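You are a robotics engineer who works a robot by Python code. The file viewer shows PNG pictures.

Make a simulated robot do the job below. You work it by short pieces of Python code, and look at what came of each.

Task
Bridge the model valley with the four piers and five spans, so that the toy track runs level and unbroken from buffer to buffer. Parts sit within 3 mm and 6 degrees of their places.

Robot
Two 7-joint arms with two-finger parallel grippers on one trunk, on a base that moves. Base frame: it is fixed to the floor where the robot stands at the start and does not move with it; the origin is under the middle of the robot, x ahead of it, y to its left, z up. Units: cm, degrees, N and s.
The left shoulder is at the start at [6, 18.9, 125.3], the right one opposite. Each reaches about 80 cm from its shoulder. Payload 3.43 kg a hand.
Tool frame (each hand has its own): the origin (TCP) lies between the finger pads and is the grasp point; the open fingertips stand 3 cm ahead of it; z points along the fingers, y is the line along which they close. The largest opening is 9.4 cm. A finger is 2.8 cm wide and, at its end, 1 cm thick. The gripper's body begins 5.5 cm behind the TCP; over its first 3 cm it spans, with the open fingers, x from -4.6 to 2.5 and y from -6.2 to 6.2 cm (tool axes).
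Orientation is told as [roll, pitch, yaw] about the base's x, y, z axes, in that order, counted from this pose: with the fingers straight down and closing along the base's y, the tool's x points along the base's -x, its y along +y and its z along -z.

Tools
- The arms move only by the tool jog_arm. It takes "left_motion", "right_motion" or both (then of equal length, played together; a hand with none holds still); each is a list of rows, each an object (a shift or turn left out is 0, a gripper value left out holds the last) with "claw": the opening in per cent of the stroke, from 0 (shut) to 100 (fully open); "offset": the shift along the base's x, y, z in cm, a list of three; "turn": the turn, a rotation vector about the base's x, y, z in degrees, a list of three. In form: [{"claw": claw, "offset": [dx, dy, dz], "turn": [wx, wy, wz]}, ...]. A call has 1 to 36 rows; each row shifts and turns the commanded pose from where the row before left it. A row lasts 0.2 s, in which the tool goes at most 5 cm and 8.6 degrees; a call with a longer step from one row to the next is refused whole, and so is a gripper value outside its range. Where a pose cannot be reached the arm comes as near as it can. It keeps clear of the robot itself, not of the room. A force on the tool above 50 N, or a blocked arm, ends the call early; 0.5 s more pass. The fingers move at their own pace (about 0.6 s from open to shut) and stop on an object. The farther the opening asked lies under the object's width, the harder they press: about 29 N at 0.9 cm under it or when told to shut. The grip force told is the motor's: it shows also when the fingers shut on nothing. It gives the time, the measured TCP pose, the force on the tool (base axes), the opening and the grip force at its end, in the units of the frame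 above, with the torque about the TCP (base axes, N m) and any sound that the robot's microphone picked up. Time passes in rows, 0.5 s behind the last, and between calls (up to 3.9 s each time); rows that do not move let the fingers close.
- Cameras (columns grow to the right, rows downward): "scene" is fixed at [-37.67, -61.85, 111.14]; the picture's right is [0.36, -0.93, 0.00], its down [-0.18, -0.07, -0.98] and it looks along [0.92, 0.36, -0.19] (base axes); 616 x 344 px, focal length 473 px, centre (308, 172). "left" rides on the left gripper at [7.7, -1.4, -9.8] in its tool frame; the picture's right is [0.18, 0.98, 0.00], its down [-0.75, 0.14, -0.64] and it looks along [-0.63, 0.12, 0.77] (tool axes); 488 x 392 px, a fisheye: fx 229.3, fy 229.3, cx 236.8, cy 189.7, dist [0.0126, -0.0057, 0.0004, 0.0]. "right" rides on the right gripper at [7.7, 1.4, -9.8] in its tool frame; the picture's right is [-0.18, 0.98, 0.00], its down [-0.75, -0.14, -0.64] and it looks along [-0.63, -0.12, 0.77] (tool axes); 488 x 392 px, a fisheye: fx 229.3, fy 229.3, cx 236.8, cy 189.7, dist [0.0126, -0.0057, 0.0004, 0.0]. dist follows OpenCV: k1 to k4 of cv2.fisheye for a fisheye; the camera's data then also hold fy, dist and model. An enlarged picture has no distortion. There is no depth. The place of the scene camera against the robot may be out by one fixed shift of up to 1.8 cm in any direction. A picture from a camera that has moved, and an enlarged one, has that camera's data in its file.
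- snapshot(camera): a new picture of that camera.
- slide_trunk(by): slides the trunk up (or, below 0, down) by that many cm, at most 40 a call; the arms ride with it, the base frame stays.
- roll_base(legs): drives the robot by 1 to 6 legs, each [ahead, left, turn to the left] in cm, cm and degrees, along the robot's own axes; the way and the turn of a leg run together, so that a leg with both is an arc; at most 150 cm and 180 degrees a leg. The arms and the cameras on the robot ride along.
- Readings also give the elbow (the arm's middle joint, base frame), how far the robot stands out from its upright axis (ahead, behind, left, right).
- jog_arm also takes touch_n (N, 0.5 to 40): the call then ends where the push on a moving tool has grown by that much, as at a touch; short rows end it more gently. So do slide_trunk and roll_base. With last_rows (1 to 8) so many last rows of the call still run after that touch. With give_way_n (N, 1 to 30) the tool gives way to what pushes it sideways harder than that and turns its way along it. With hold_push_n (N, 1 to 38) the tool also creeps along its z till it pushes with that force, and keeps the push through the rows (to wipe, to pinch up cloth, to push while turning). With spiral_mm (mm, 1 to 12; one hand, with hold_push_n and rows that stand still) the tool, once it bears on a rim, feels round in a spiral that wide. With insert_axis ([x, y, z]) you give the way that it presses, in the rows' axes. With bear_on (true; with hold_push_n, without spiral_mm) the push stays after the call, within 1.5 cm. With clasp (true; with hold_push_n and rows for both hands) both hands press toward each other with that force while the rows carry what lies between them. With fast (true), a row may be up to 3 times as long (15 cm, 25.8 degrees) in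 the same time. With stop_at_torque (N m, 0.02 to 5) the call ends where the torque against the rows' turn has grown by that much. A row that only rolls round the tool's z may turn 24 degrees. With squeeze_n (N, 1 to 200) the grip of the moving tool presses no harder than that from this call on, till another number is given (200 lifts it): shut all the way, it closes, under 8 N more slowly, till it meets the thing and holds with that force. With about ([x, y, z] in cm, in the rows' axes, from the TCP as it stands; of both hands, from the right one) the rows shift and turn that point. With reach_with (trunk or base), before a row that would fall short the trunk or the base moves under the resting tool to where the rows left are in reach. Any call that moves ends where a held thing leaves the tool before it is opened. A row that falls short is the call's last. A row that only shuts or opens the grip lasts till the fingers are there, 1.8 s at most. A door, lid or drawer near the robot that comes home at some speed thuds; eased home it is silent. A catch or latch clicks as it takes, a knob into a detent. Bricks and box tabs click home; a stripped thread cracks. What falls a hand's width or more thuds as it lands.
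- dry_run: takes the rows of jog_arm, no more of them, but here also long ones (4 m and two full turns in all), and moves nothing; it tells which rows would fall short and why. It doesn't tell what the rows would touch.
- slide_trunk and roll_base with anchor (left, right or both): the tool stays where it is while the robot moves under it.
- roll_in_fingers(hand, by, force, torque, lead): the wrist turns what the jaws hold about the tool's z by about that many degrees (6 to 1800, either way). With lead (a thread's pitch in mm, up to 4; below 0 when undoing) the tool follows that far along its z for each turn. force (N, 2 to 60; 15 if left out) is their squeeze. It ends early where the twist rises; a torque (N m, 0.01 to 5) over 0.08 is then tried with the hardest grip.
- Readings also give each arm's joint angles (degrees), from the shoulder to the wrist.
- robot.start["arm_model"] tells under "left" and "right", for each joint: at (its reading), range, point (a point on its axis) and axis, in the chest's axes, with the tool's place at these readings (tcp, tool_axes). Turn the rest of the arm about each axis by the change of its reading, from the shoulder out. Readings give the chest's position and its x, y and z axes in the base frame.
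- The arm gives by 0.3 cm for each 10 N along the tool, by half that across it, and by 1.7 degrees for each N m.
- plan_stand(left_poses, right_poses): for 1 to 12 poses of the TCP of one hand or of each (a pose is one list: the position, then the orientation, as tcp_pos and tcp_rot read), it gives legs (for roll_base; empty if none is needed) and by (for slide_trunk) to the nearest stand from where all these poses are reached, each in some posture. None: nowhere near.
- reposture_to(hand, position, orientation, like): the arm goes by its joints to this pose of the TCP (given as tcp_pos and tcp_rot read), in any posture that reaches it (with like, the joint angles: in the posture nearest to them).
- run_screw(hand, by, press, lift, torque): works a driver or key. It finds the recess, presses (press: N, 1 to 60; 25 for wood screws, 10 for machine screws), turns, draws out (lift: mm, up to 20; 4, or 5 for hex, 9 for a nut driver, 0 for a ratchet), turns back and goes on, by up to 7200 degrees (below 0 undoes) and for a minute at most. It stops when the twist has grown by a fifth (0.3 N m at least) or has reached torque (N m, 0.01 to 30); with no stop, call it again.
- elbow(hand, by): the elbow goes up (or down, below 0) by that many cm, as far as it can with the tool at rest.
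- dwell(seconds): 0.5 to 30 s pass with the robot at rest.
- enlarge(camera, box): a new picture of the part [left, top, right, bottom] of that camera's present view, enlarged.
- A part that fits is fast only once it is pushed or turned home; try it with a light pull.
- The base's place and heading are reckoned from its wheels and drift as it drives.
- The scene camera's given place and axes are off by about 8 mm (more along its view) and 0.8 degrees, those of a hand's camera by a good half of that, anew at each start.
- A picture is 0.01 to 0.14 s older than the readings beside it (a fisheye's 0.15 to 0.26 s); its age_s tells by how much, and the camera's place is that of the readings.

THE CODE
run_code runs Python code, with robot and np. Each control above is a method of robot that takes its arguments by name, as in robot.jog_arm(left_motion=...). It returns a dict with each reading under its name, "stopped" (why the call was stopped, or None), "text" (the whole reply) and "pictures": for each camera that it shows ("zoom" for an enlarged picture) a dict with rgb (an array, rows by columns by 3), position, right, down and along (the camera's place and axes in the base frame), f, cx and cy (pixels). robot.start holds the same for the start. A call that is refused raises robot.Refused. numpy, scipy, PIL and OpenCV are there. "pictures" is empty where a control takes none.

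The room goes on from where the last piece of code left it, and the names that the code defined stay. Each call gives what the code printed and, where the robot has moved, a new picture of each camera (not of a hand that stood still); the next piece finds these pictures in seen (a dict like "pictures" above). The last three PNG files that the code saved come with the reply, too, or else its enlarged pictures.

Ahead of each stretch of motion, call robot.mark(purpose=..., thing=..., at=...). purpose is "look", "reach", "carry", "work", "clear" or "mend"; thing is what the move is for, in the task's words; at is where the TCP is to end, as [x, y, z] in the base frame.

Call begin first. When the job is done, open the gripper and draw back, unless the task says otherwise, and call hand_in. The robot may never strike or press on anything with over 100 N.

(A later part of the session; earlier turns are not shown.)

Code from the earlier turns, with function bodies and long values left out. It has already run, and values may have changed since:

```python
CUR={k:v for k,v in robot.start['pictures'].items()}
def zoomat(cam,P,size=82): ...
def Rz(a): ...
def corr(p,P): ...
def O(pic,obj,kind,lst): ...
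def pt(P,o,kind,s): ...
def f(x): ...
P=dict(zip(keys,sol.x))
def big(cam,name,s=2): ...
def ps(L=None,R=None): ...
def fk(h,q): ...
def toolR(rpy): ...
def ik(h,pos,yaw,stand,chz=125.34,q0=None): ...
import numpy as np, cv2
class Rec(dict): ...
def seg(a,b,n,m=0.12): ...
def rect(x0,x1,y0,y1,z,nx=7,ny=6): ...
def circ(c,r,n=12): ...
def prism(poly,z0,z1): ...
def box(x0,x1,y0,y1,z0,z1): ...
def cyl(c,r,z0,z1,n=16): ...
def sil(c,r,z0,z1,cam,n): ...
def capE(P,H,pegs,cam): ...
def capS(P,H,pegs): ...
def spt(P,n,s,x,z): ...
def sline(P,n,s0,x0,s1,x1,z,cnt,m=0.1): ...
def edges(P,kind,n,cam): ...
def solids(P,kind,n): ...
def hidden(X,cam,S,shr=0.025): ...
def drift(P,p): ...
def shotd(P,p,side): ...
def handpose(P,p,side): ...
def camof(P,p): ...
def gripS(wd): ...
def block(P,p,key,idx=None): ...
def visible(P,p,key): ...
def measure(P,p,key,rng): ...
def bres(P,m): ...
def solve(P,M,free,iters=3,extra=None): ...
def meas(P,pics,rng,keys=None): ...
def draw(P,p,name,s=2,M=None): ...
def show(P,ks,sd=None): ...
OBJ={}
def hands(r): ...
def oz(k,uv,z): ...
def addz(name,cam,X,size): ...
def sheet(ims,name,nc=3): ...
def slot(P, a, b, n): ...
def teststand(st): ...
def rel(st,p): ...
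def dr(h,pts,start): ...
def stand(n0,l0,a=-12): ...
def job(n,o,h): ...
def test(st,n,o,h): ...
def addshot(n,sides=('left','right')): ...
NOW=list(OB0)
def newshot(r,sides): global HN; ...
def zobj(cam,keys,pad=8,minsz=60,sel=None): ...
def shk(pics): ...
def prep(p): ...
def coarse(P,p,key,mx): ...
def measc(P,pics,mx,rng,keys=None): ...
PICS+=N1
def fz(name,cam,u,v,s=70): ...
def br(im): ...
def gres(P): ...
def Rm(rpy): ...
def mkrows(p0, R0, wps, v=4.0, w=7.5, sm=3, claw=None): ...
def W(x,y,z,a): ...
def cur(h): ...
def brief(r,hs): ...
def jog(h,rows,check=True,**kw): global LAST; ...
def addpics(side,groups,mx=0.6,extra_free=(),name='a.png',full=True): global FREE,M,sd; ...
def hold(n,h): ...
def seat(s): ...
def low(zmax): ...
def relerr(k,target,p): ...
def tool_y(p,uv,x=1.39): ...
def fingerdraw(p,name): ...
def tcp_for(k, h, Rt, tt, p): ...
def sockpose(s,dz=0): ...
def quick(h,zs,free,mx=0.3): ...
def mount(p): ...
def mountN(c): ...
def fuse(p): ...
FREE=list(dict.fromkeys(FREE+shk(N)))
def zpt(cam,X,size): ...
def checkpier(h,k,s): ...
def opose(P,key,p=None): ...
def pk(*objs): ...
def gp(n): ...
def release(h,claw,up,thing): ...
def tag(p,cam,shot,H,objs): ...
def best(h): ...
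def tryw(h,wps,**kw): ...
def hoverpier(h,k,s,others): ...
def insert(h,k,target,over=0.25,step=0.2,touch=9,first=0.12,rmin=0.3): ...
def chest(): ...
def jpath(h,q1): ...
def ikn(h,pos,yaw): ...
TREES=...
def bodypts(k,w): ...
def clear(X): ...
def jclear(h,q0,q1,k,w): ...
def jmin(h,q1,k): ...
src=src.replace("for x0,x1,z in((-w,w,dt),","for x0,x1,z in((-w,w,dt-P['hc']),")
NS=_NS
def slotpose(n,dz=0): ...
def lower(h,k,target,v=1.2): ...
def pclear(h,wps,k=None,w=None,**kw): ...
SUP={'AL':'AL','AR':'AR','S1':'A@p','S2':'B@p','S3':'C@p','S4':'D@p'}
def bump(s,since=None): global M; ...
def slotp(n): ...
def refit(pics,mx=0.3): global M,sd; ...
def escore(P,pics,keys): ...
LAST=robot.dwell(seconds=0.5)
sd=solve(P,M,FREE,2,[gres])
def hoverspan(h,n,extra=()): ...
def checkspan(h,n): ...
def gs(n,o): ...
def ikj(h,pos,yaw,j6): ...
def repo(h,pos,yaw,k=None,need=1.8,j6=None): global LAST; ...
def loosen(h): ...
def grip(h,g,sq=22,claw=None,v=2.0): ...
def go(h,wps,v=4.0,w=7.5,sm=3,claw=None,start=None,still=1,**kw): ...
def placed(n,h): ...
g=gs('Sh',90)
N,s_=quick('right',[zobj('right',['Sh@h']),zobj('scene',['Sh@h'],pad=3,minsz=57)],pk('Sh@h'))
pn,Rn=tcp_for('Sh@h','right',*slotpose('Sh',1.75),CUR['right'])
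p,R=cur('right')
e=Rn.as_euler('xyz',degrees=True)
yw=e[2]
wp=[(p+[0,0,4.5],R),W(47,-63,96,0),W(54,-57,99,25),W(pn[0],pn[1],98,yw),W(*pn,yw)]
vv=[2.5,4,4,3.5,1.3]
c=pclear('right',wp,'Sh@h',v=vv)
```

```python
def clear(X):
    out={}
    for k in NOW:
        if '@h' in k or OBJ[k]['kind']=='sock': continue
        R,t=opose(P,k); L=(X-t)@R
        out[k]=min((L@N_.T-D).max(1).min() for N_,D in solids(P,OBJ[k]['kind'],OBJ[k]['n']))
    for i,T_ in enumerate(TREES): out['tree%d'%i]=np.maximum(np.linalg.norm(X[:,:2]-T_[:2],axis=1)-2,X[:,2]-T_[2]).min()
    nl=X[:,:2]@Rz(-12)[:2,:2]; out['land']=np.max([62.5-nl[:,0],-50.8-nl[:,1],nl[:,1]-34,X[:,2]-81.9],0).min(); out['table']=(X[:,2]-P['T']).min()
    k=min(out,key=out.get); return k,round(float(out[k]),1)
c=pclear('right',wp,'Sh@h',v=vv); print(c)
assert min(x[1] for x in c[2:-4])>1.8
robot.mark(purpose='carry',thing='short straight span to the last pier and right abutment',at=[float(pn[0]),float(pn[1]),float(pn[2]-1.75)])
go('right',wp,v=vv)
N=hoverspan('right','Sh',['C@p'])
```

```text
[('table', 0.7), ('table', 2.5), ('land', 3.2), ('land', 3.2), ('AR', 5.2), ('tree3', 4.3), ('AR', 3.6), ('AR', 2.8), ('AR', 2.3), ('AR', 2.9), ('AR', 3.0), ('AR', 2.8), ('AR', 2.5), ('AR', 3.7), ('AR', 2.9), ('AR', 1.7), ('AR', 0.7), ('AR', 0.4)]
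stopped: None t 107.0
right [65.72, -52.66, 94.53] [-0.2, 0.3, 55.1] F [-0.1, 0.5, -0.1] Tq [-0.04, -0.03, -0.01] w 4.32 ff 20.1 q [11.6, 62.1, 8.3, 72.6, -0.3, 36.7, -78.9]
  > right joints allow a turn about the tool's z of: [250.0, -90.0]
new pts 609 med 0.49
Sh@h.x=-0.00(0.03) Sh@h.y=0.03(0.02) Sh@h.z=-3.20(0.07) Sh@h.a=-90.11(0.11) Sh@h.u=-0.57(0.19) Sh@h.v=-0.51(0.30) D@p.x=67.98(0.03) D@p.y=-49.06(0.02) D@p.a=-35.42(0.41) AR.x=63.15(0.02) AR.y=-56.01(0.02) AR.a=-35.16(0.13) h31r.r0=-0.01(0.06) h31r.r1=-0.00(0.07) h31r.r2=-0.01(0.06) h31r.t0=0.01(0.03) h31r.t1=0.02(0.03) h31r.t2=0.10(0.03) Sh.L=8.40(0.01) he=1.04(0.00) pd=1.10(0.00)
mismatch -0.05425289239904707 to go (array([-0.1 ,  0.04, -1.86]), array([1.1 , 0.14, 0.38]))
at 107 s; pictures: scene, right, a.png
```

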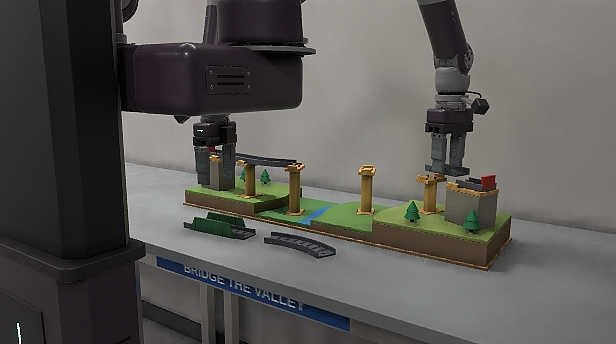

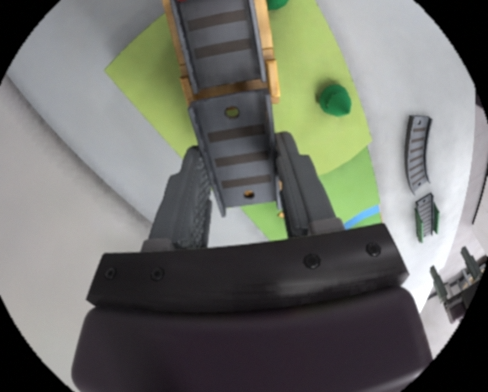

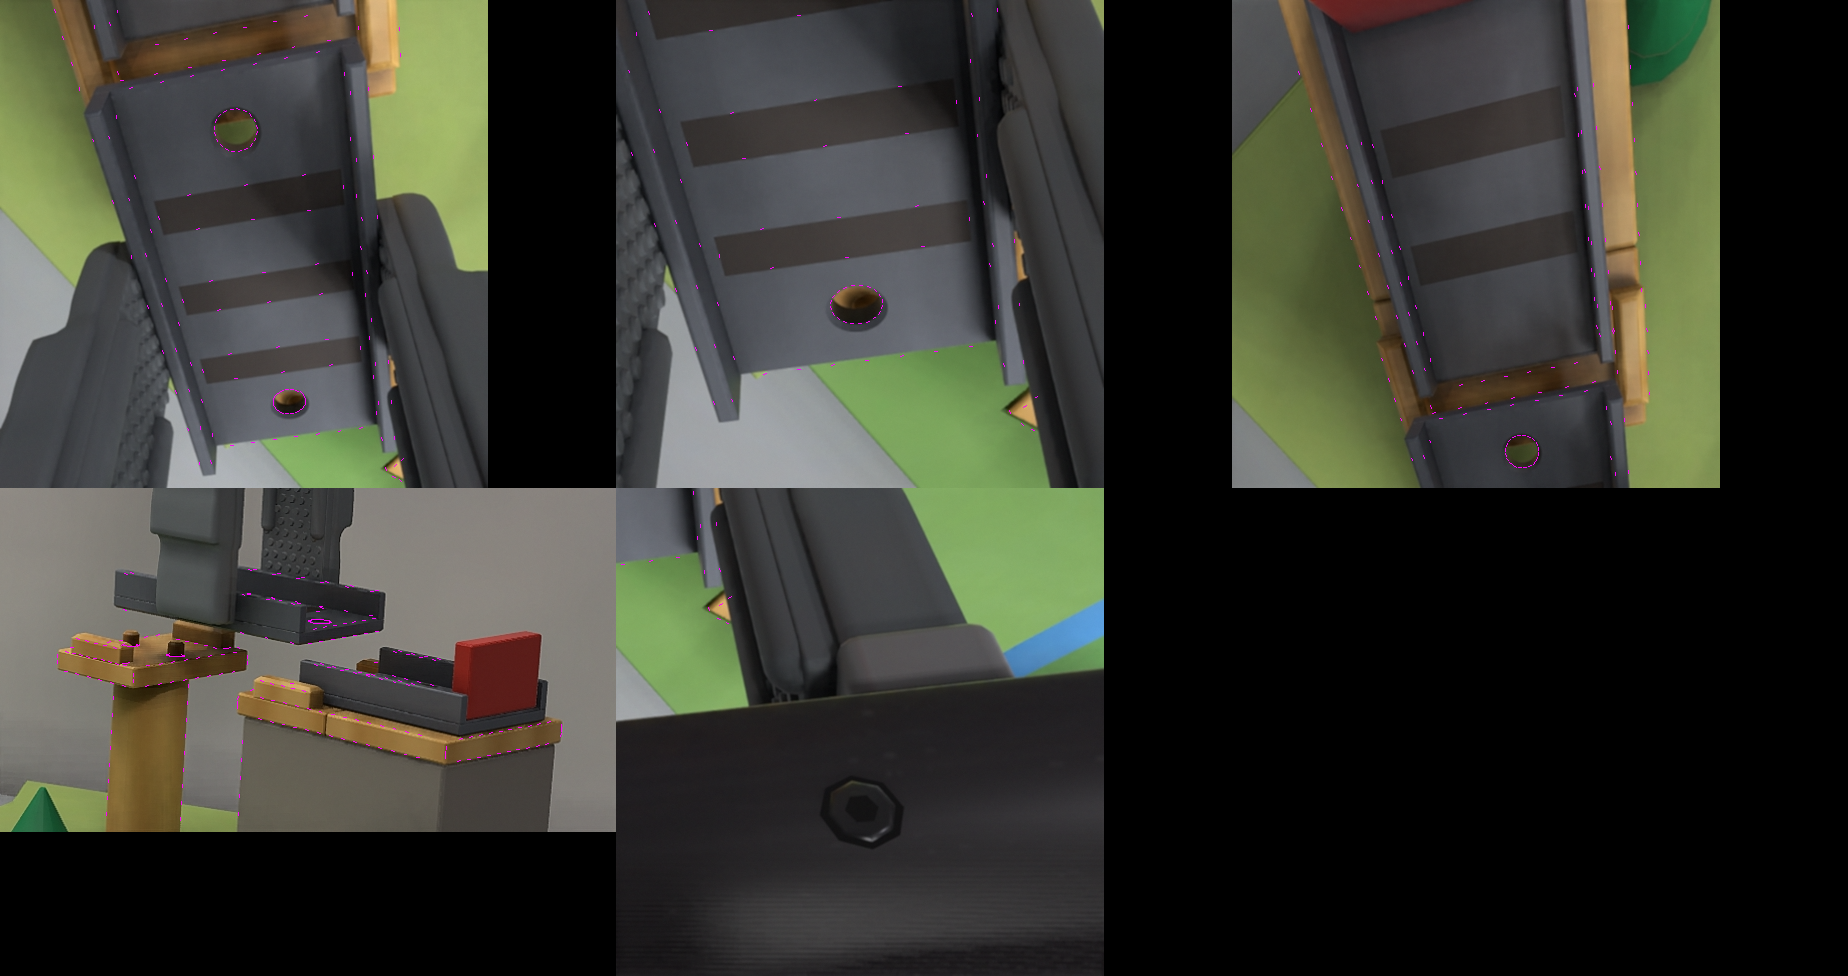

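```python
ex=[zobj('right',[k]) for k in('C1','G')]; PICS.extend(ex); loosen('right')
refit(N+ex,0.5)
show(P,pk('Sh@h','D@p','AR')+shk(N),sd); print(slotp('Sh')[3],relerr('Sh@h',slotpose('Sh'),CUR['right']))
sheet([draw(P,p,None,1) for p in ex],'a.png',2); draw(P,N[2],'b.png',2); draw(P,N[3],'c.png',2)
```

```text
Sh@h.x=0.04(0.03) Sh@h.y=0.02(0.02) Sh@h.z=-3.27(0.07) Sh@h.a=-90.09(0.11) Sh@h.u=-0.04(0.19) Sh@h.v=-0.47(0.31) D@p.x=67.98(0.03) D@p.y=-49.05(0.02) D@p.a=-35.39(0.41) AR.x=63.14(0.03) AR.y=-56.00(0.02) AR.a=-35.19(0.13) h31r.r0=0.11(0.04) h31r.r1=0.12(0.05) h31r.r2=0.03(0.04) h31r.t0=0.05(0.02) h31r.t1=0.09(0.03) h31r.t2=0.22(0.03)
-0.05703774455682886 (array([-0.16, -0.07, -1.89]), array([0.53, 0.29, 0.27]))
at 107 s; pictures: a.png, b.png, c.png
```

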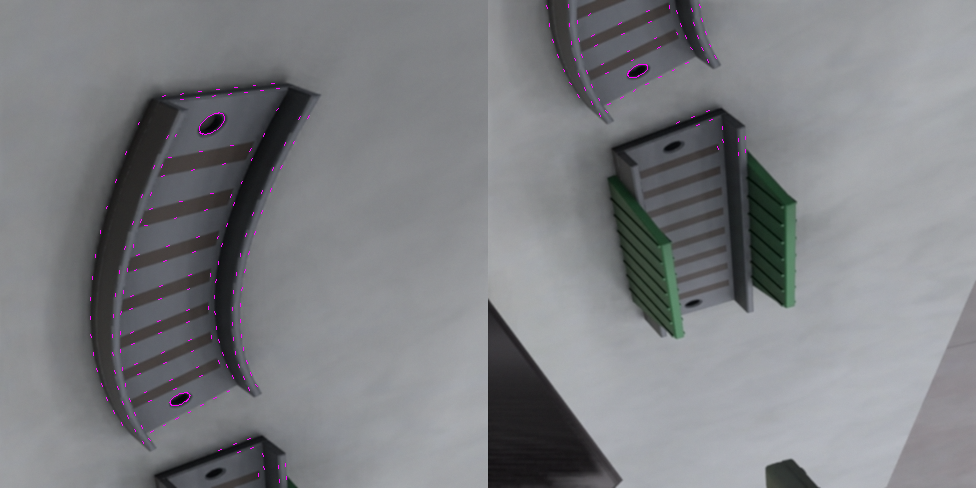

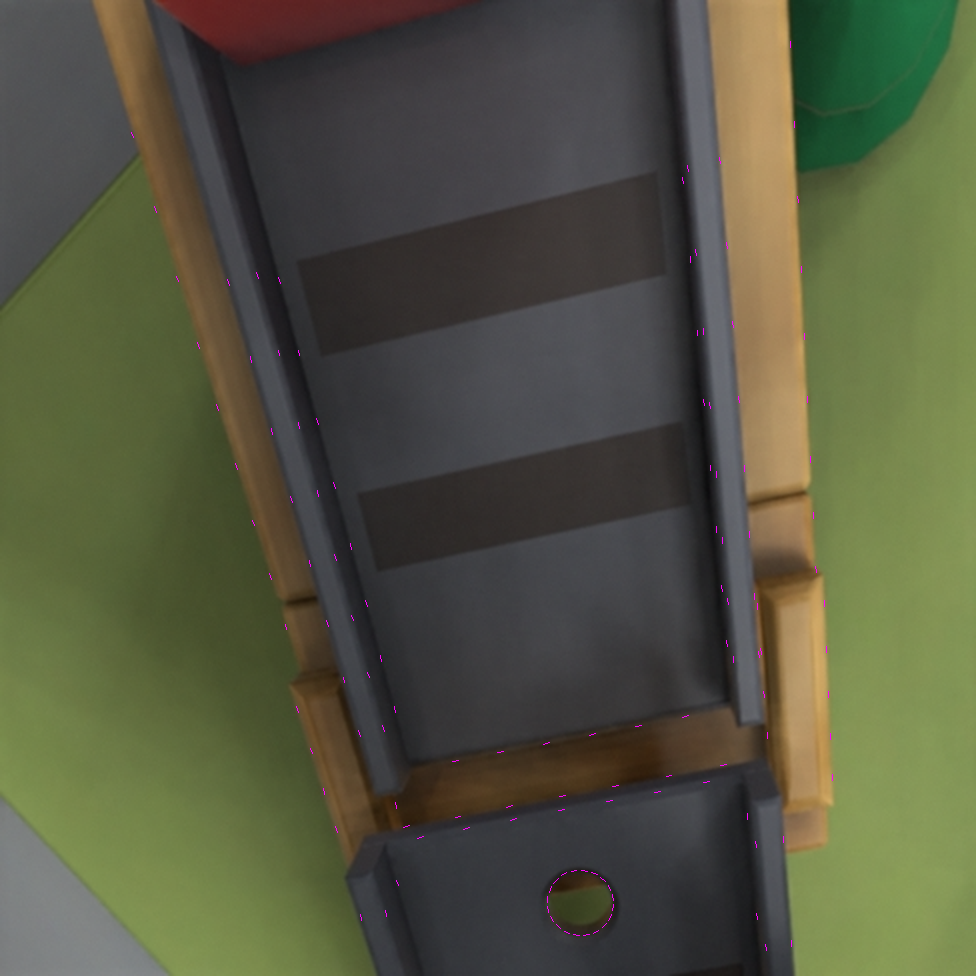

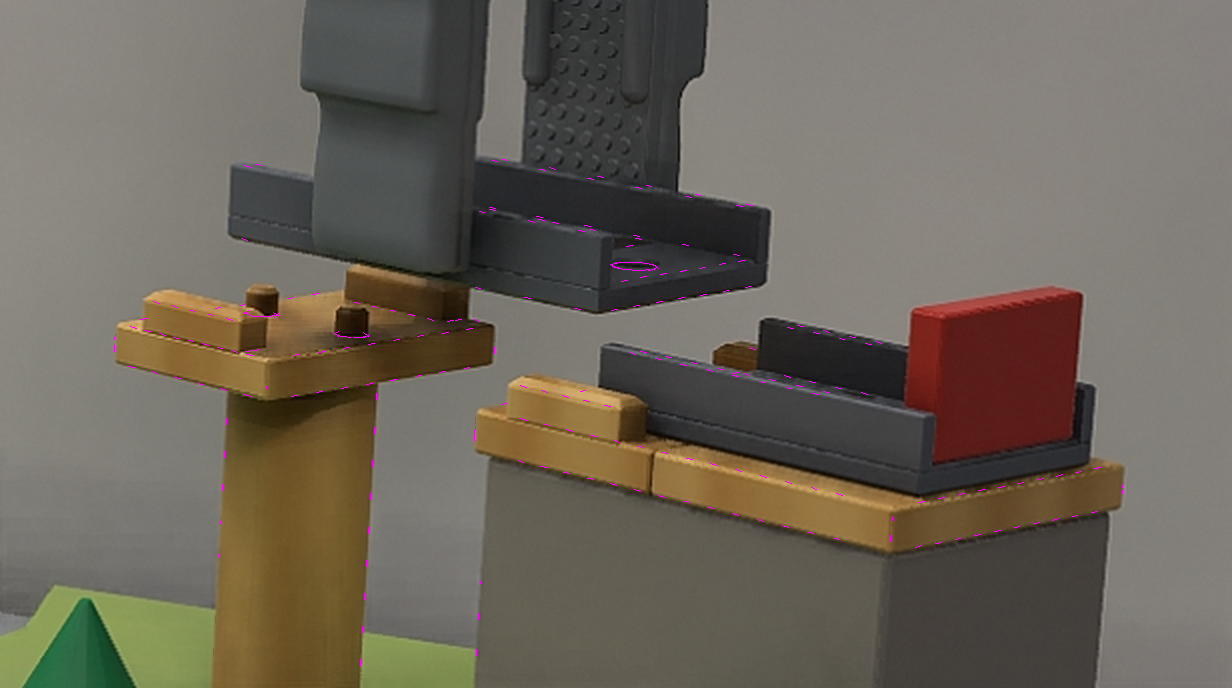

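```python
src=src.replace("        for i in range(NS[n]):","        for s in(-1,1):\n            for t in(-1,1):\n                a_=spt(P,n,s*h,t*w,0); E+=[seg(a_,a_+[0,0,wh],4,.2)]\n        for i in range(NS[n]):")
src=src.replace("        E+=[seg((-1.8,sg*P['ag'],P['dt'])","        E+=[seg((s*P['w'],sg*P['ag'],0),(s*P['w'],sg*P['ag'],P['wh']),5,.15) for s in(-1,1)]\n        E+=[seg((-1.8,sg*P['ag'],P['dt'])")
_NS=dict(NS); exec(src); NS=_NS
for p in N:
    if p['cam']=='scene': p['skip']=set(p['skip'])|{'Sh@h'}
LAST=robot.dwell(seconds=0.5); brief(LAST,['right'])
M=meas(P,PICS,0.08); sd=solve(P,M,FREE,1,[gres])
N=hoverspan('right','Sh',['C1'])
draw(P,N[2],'b.png',2); draw(P,N[3],'c.png',2)
```

```text
stopped: None t 107.5
right [65.71, -52.66, 94.56] [-0.2, 0.3, 55.1] F [-0.2, -0.7, -0.1] Tq [0.0, 0.01, 0.01] w 4.32 ff 19.7 q [11.6, 62.1, 8.3, 72.7, -0.3, 36.6, -78.8]
new pts 873 med 0.39
Sh@h.x=0.02(0.02) Sh@h.y=0.02(0.01) Sh@h.z=-3.23(0.07) Sh@h.a=-90.09(0.08) Sh@h.u=-0.48(0.16) Sh@h.v=-0.45(0.27) D@p.x=67.98(0.03) D@p.y=-49.06(0.02) D@p.a=-35.42(0.35) AR.x=63.15(0.02) AR.y=-56.01(0.02) AR.a=-35.21(0.11) h32r.r0=0.07(0.04) h32r.r1=0.04(0.05) h32r.r2=0.00(0.03) h32r.t0=0.01(0.02) h32r.t1=0.07(0.03) h32r.t2=0.02(0.02) Sh.L=8.40(0.01) he=1.04(0.00) pd=1.10(0.00)
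mismatch -0.06098527247711605 to go (array([-0.1 , -0.04, -1.77]), array([0.92, 0.11, 0.43]))
at 108 s; pictures: scene, a.png, b.png, c.png
```

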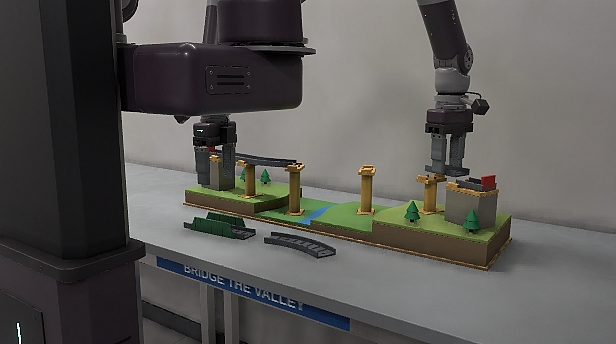

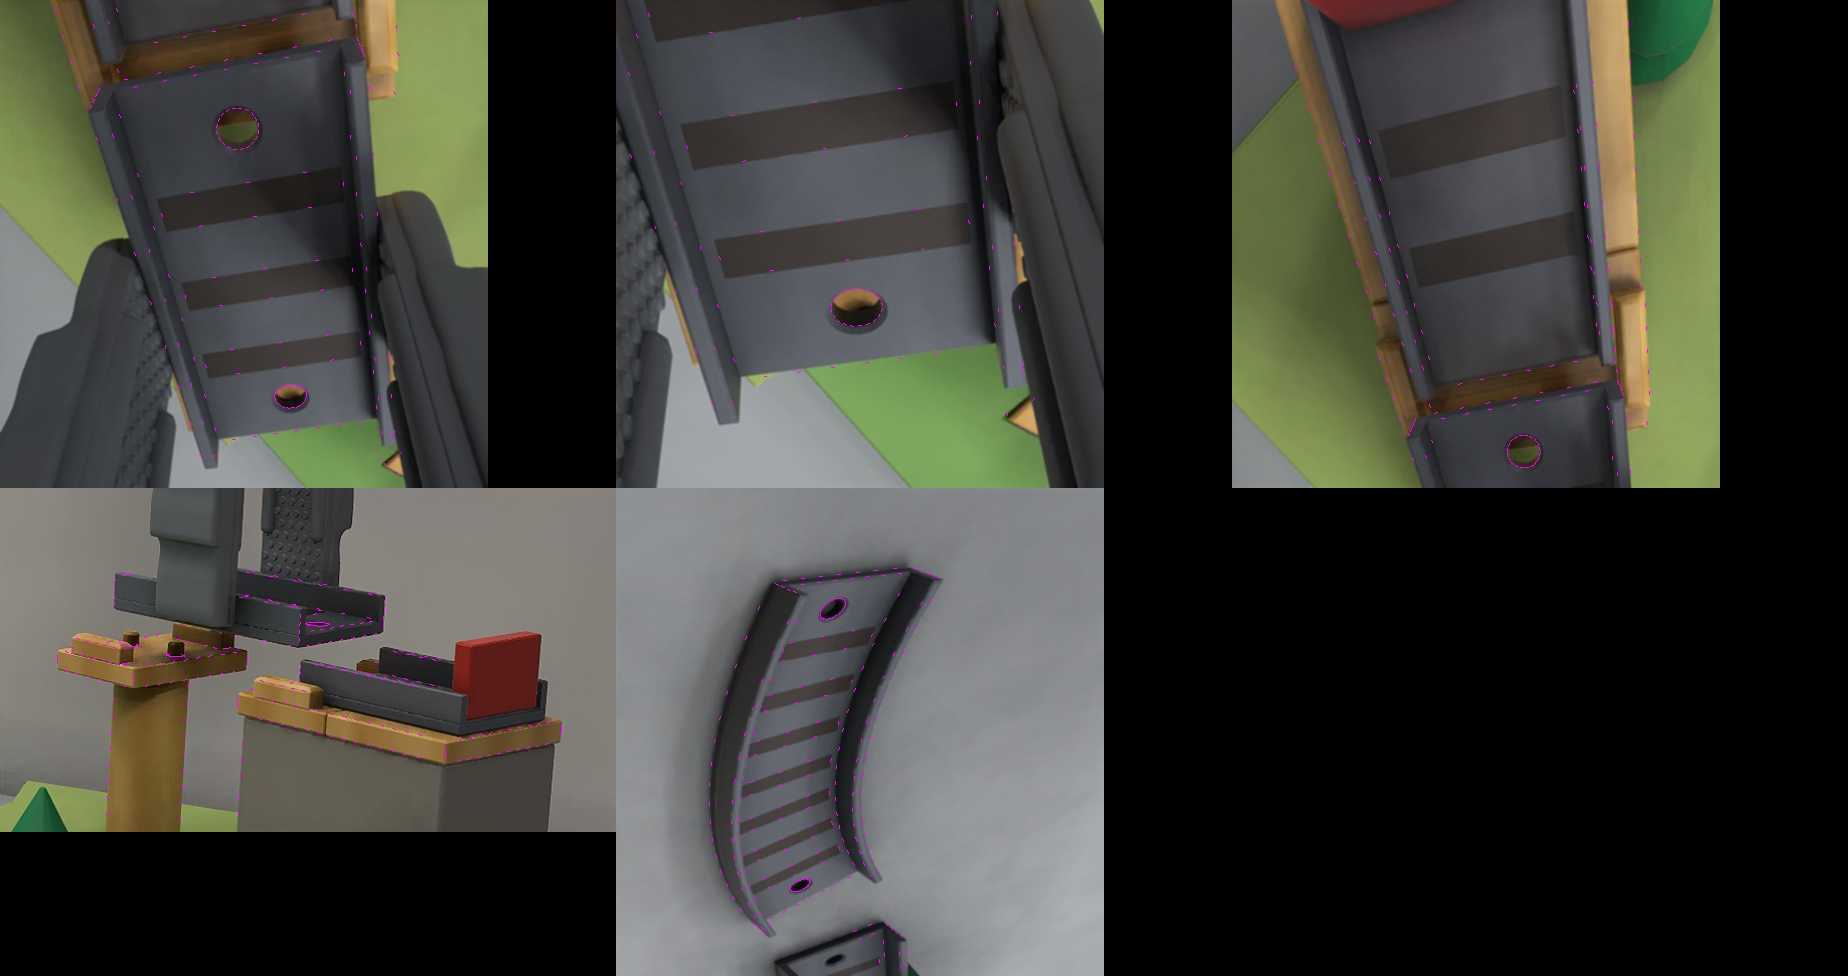

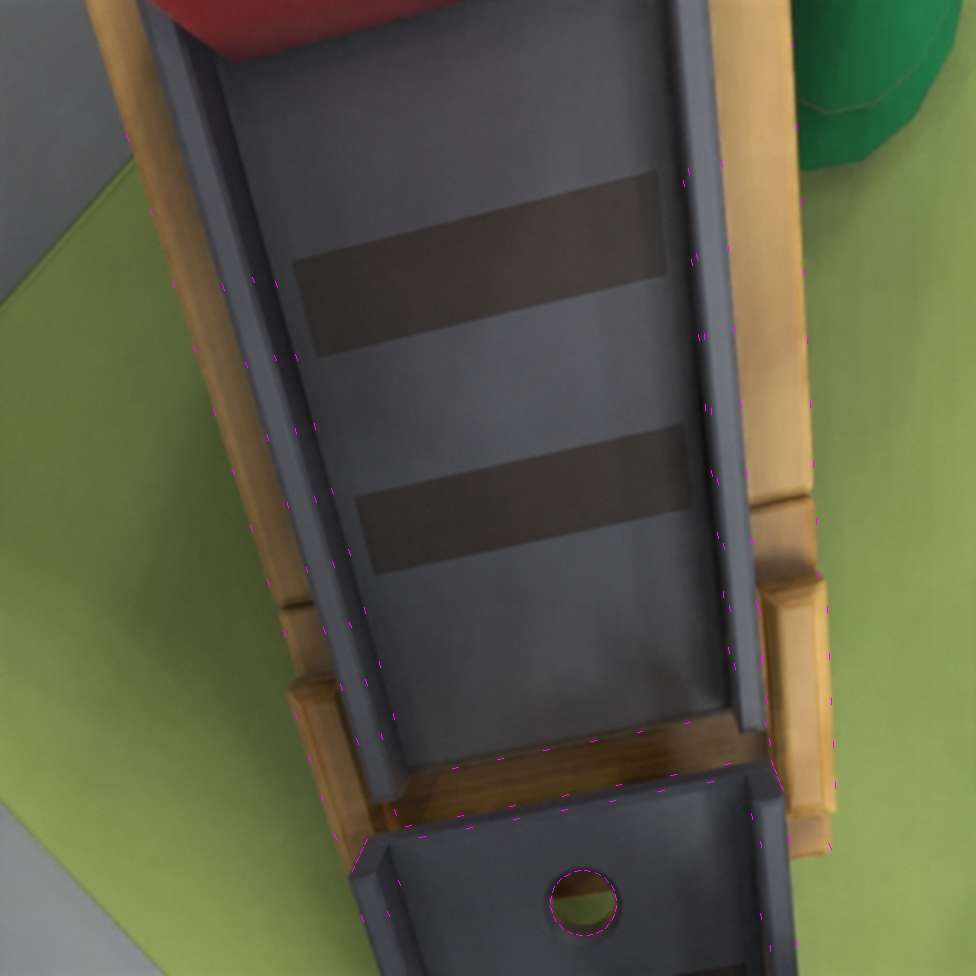

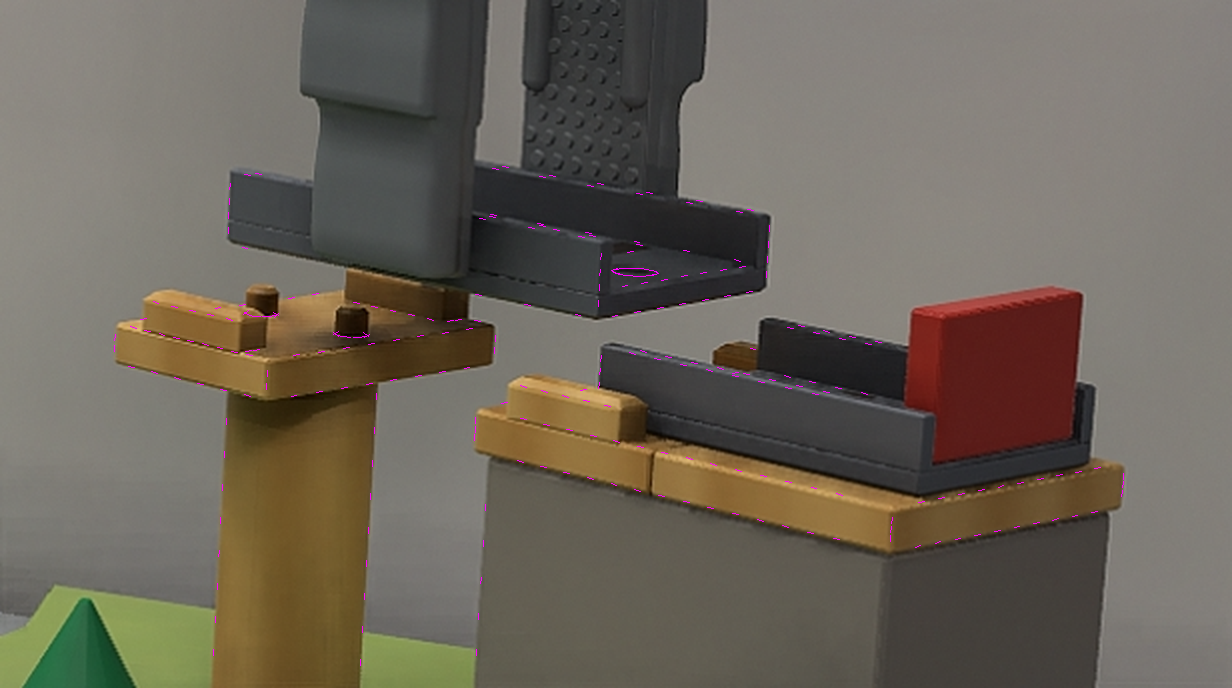

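```python
Rt,tt=slotpose('Sh'); tt=tt+Rt@[0,0.015,0]
insert('right','Sh@h',(Rt,tt),over=0.15,step=0.22,touch=7,first=0.08,rmin=np.array([.5,.5,.3]))
e=checkspan('right','Sh')
```

```text
corr [-0.09 -0.08 -1.77] [0.92 0.   0.43] expected seat z 92.74203773595815
stopped: None t 109.8
right [65.54, -52.7, 92.75] [0.3, -0.4, 55.6] F [-0.5, -0.1, 4.4] Tq [-0.17, 0.12, -0.02] w 4.32 ff 19.9 q [12.1, 65.0, 8.4, 70.4, 0.9, 36.4, -80.7]
  > right joints allow a turn about the tool's z of: [250.0, -90.0]
pts 557 med 0.42
Sh@h.x=0.02(0.01) Sh@h.y=0.02(0.00) Sh@h.z=-3.23(0.01) Sh@h.a=-90.11(0.06) Sh@h.u=-0.52(0.10) Sh@h.v=-0.42(0.22) h33r.r0=0.01(0.06) h33r.r1=-0.01(0.07) h33r.r2=0.03(0.06) h33r.t0=0.09(0.01) h33r.t1=0.05(0.01) h33r.t2=0.01(0.01)
to go (array([-0.06, -0.02, -0.02]), array([0.11, 0.08, 0.01]))
at 110 s; pictures: scene, right, a.png, b.png
```

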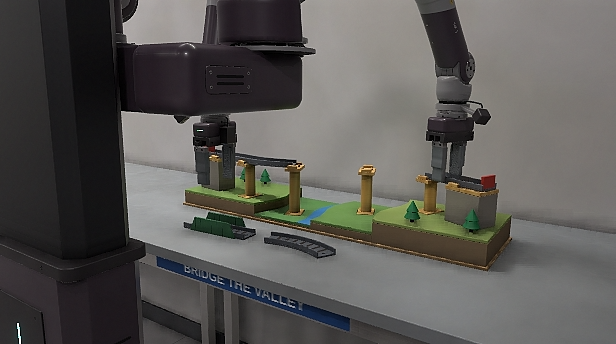

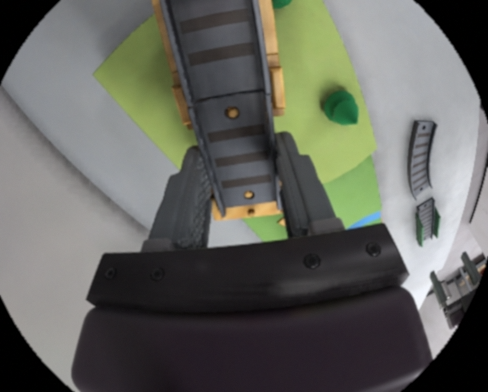

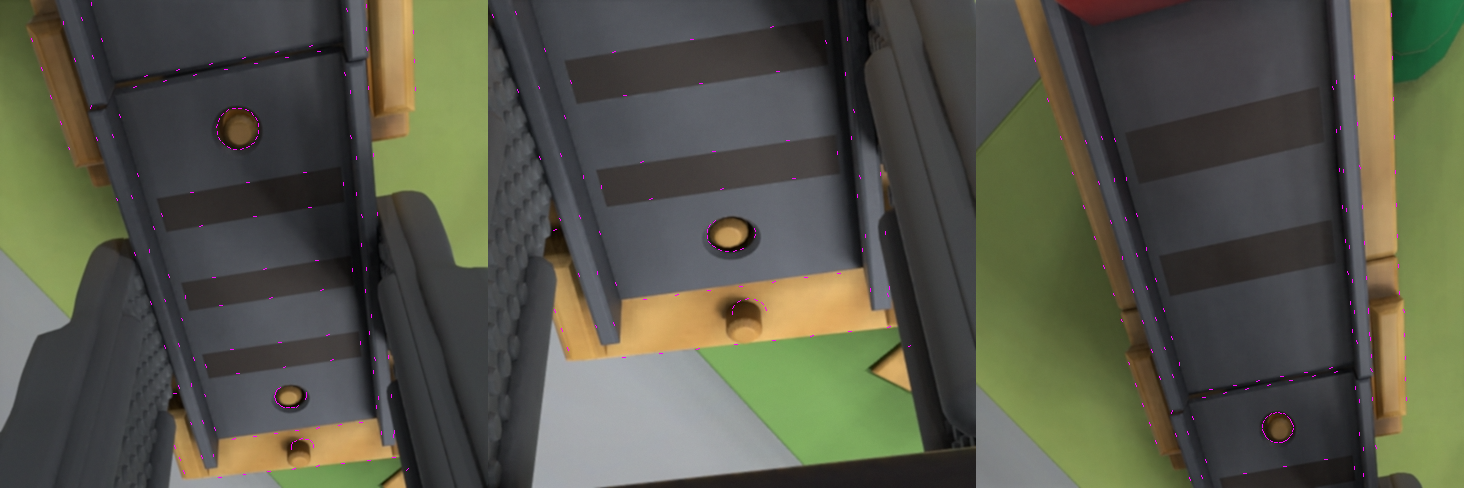

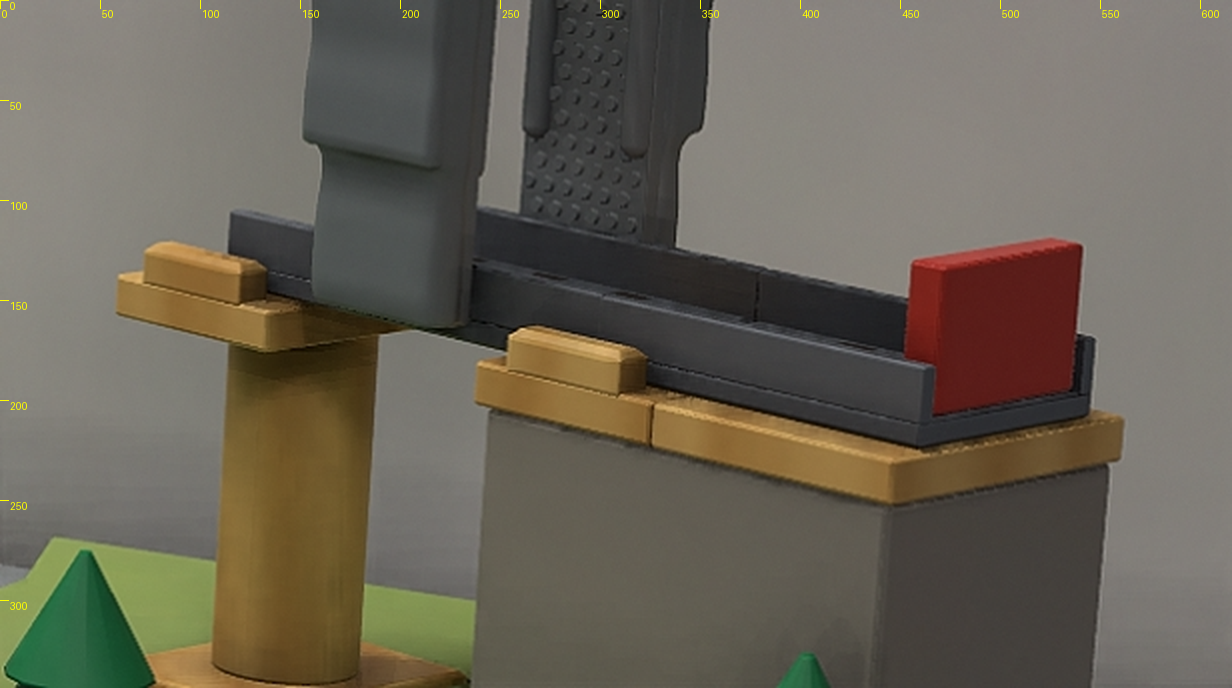

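```python
placed('Sh','right'); bump('S4')
release('right',69,6,'short straight span')
g=gs('C1',90); p,R=cur('right'); print(g)
wp=[(p+[0,0,5],R),W(57,-41,96.5,64),W(g[0]+.6,g[1]-1.5,g[2]+8,g[3]),W(g[0],g[1],g[2]+4.5,g[3])]; vv=[2.5,4,4,2]
c=pclear('right',wp,v=vv,w=6.5); print(c); assert min(x[1] for x in c[2:])>1.9
robot.mark(purpose='reach',thing='longer curved span',at=[float(x) for x in g[:3]])
go('right',wp,v=vv)
newshot(LAST,('right',)); loosen('right')
N=addpics('right',[['C1'],['G'],['C@p'],zobj('scene',[SUP['S4'],'AR'],pad=3,minsz=57)],0.4)
show(P,pk('C1','D@p','D@p+','S4','Sh@p')+shk(N),sd)
```

```text
stopped: None t 110.7
right [65.7, -52.74, 92.92] [0.4, -0.5, 55.3] F [-0.9, 0.5, 0.2] Tq [-0.01, -0.03, 0.02] w 6.44 ff 0.1 q [12.1, 65.1, 8.3, 70.2, 0.7, 36.7, -80.5]
  > right joints allow a turn about the tool's z of: [250.0, -90.0]
[ 50.08 -24.91  79.32  73.71]
[('Sh@p', 0.9), ('Sh@p', 1.4), ('Sh@p', 3.1), ('Sh@p', 3.6), ('Sh@p', 3.3), ('Sh@p', 3.4), ('D@p+', 5.8), ('tree2', 5.2), ('tree2', 6.5), ('land', 6.1), ('land', 4.2), ('land', 2.7), ('land', 3.6), ('land', 3.1), ('land', 3.2)]
stopped: None t 114.7
right [49.92, -24.76, 83.65] [0.4, -0.3, 74.2] F [-0.1, 0.6, 0.6] Tq [0.02, -0.02, 0.03] w 6.44 ff 0.1 q [-26.6, 41.9, 53.9, 82.6, 12.2, 1.6, -72.2]
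  > right joints allow a turn about the tool's z of: [360.0, -270.0]
new pts 503 med 0.52
C1.x=50.08(0.02) C1.y=-24.91(0.02) C1.a=-16.27(0.04) D@p.x=67.98(0.03) D@p.y=-49.07(0.02) D@p.a=-35.43(0.35) D@p+.x=67.97(0.04) D@p+.y=-49.09(0.02) D@p+.a=-35.79(0.59) S4.x=68.01(0.02) S4.y=-49.05(0.02) S4.a=-35.17(0.24) Sh@p.x=65.61(0.06) Sh@p.y=-52.53(0.05) Sh@p.a=-34.68(0.72) h34r.r0=-0.03(0.06) h34r.r1=0.01(0.06) h34r.r2=-0.01(0.04) h34r.t0=0.14(0.02) h34r.t1=0.03(0.03) h34r.t2=0.18(0.03)
at 115 s; pictures: scene, right, a.png
```

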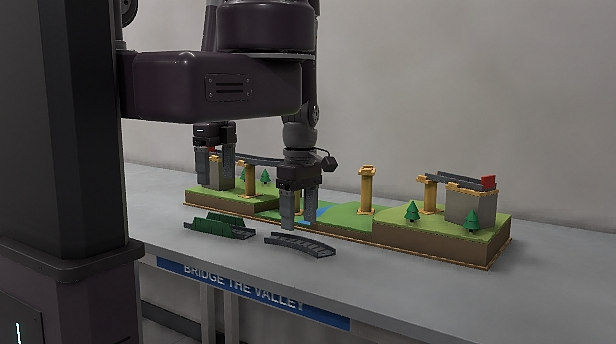

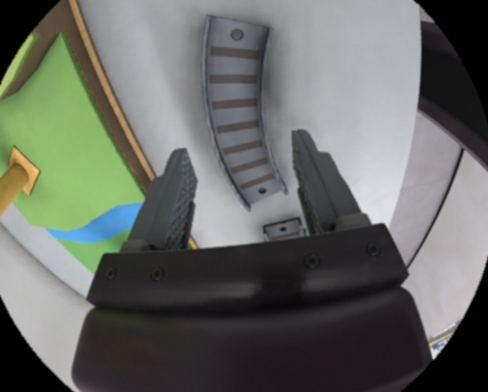

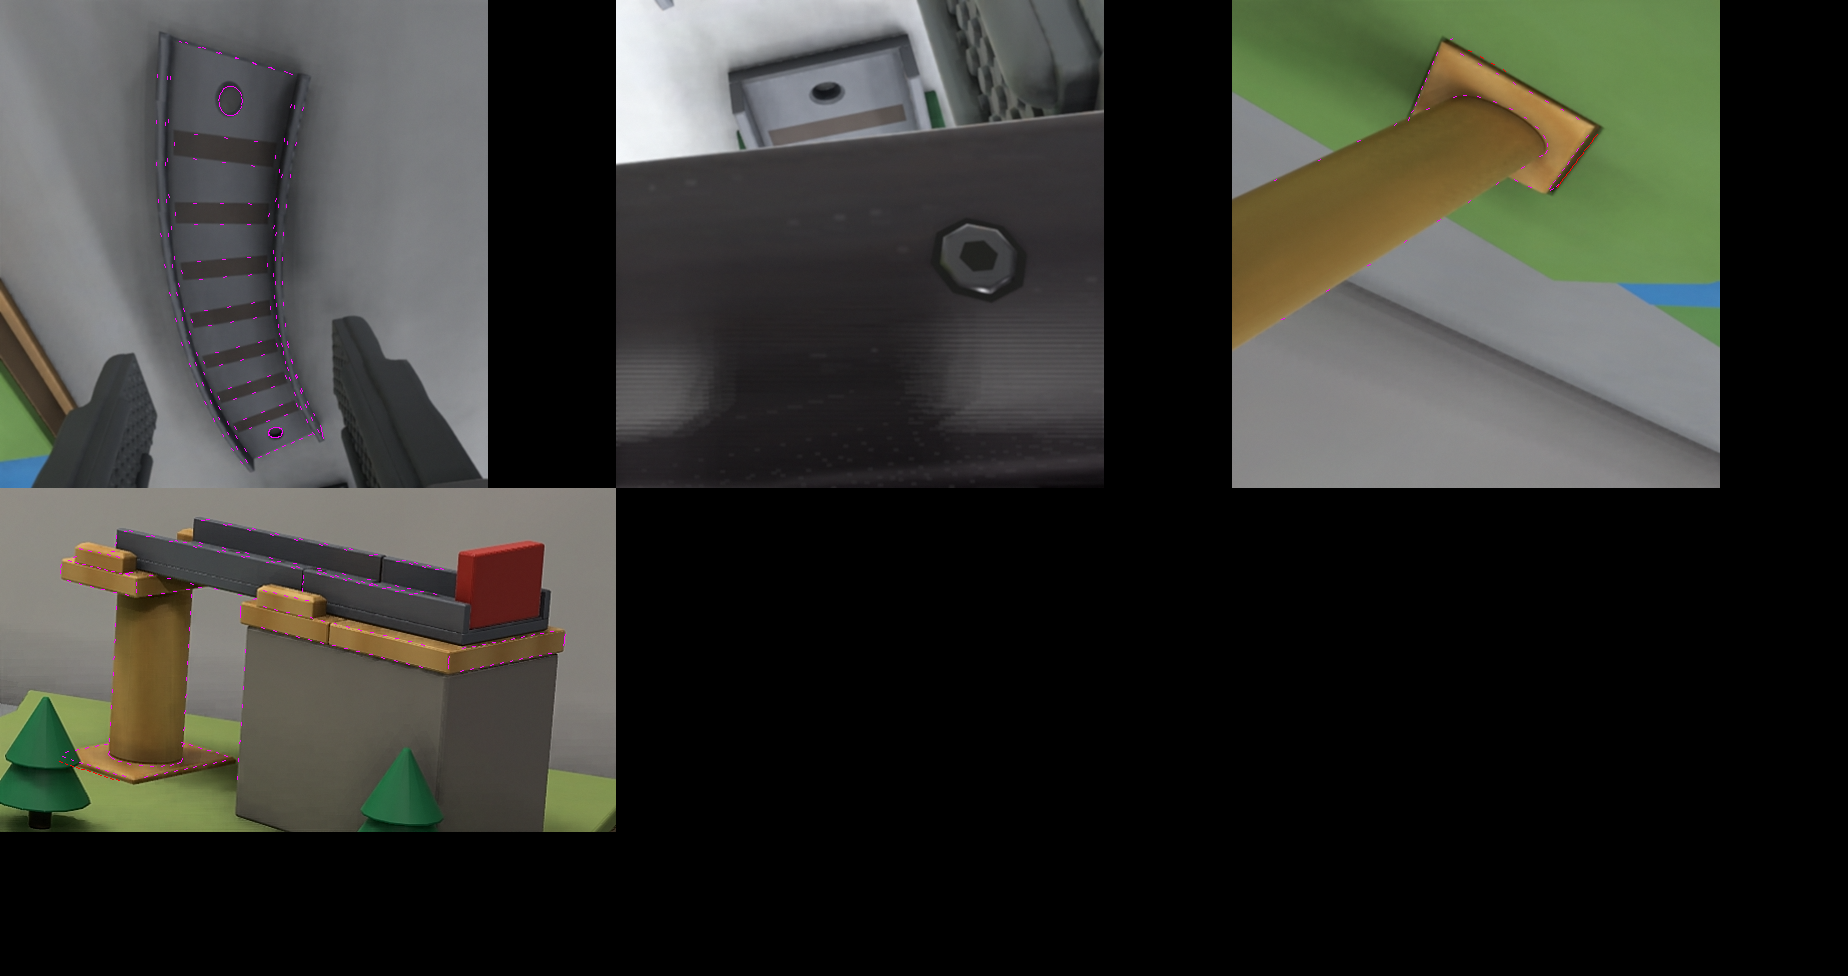

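```python
def grip(h,g,sq=22,claw=None,v=2.0):
    p,R=best(h); pc=CUR[h]['hands'][h][0]; p=np.array([*(p[:2]+pc[:2])/2,min(p[2],pc[2])])
    rows=mkrows(p,R,[W(*g)],v)+[dict(offset=[0,0,0]),dict(claw=0)]
    if claw: rows[0]['claw']=claw
    return jog(h,rows,squeeze_n=sq)
grip('right',gs('C1',90))
assert 4.1<LAST['right_gripper_width']<4.6
hold('C1','right')
newshot(LAST,('right',))
N,s_=quick('right',[zobj('right',['C1@h']),zobj('scene',['C1@h'],pad=3,minsz=57)],pk('C1@h')); show(P,pk('C1@h'),s_)
pn,Rn=tcp_for('C1@h','right',*slotpose('C1',1.75),CUR['right']); p,R=cur('right'); e=Rn.as_euler('xyz',degrees=True); yw=e[2]; print(pn,e,slotp('C1')[3])
wp=[(p+[0,0,5],R),W(57,-31,96.5,75),W(pn[0],pn[1],97.3,yw),W(*pn,yw)]; vv=[2.5,4,3.5,1.3]
c=pclear('right',wp,'C1@h',v=vv); print(c)
assert min(x[1] for x in c[2:-4])>1.8
robot.mark(purpose='carry',thing='longer curved span to the third and fourth piers',at=[float(pn[0]),float(pn[1]),float(pn[2]-1.75)])
go('right',wp,v=vv,still=3)
N=hoverspan('right','C1',['Sh@p','G'])
draw(P,N[2],'b.png',2); draw(P,N[3],'c.png',2)
```

```text
stopped: None t 117.1
right [50.13, -24.97, 79.35] [-0.2, -0.1, 73.7] F [-0.4, -0.6, -0.8] Tq [-0.04, -0.04, -0.02] w 4.33 ff 20.3 q [-26.4, 50.9, 54.1, 74.8, 12.2, -0.2, -71.9]
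  > right joints allow a turn about the tool's z of: [360.0, -270.0]
C1@h.x=0.04 C1@h.y=0.08 C1@h.z=-3.29 C1@h.a=-89.97 C1@h.u=0.00 C1@h.v=0.00
pts 285 med 0.35
C1@h.x=0.05(0.01) C1@h.y=-0.01(0.01) C1@h.z=-3.19(0.02) C1@h.a=-90.08(0.11) C1@h.u=-0.18(0.11) C1@h.v=0.08(0.26)
[ 71.31 -41.68  94.47] [-0.07 -0.19 77.26] -0.01098960747328448
[('table', 0.7), ('table', 2.4), ('land', 3.8), ('land', 3.3), ('land', 4.8), ('land', 7.8), ('tree2', 6.0), ('B@p+', 5.3), ('C@p', 3.5), ('C@p', 3.6), ('Sh@p', 3.0), ('Sh@p', 3.0), ('Sh@p', 2.6), ('Sh@p', 1.6), ('Sh@p', 0.7), ('Sh@p', 0.4)]
stopped: None t 121.2
right [71.26, -41.76, 94.35] [-0.3, 0.1, 76.9] F [0.3, 0.2, -1.2] Tq [0.0, 0.02, -0.03] w 4.33 ff 19.7 q [-1.9, 70.3, 4.0, 65.6, -0.1, 39.6, -87.4]
  > right joints allow a turn about the tool's z of: [260.0, -80.0]
new pts 658 med 0.44
C1@h.x=0.04(0.02) C1@h.y=-0.03(0.02) C1@h.z=-3.20(0.06) C1@h.a=-89.95(0.08) C1@h.u=-0.12(0.10) C1@h.v=0.54(0.25) C@p.x=71.52(0.02) C@p.y=-33.44(0.02) C@p.a=10.18(0.17) D@p+.x=67.97(0.03) D@p+.y=-49.09(0.02) D@p+.a=-35.85(0.41) h36r.r0=-0.00(0.07) h36r.r1=0.01(0.07) h36r.r2=0.01(0.07) h36r.t0=0.02(0.03) h36r.t1=-0.02(0.03) h36r.t2=0.00(0.02) C1.L=16.39(0.01) he=1.04(0.00) pd=1.10(0.00)
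mismatch -0.007174660135421007 to go (array([ 0.08,  0.06, -1.65]), array([ 0.12, -0.2 ,  0.19]))
at 121 s; pictures: scene, right, a.png, b.png, c.png
```

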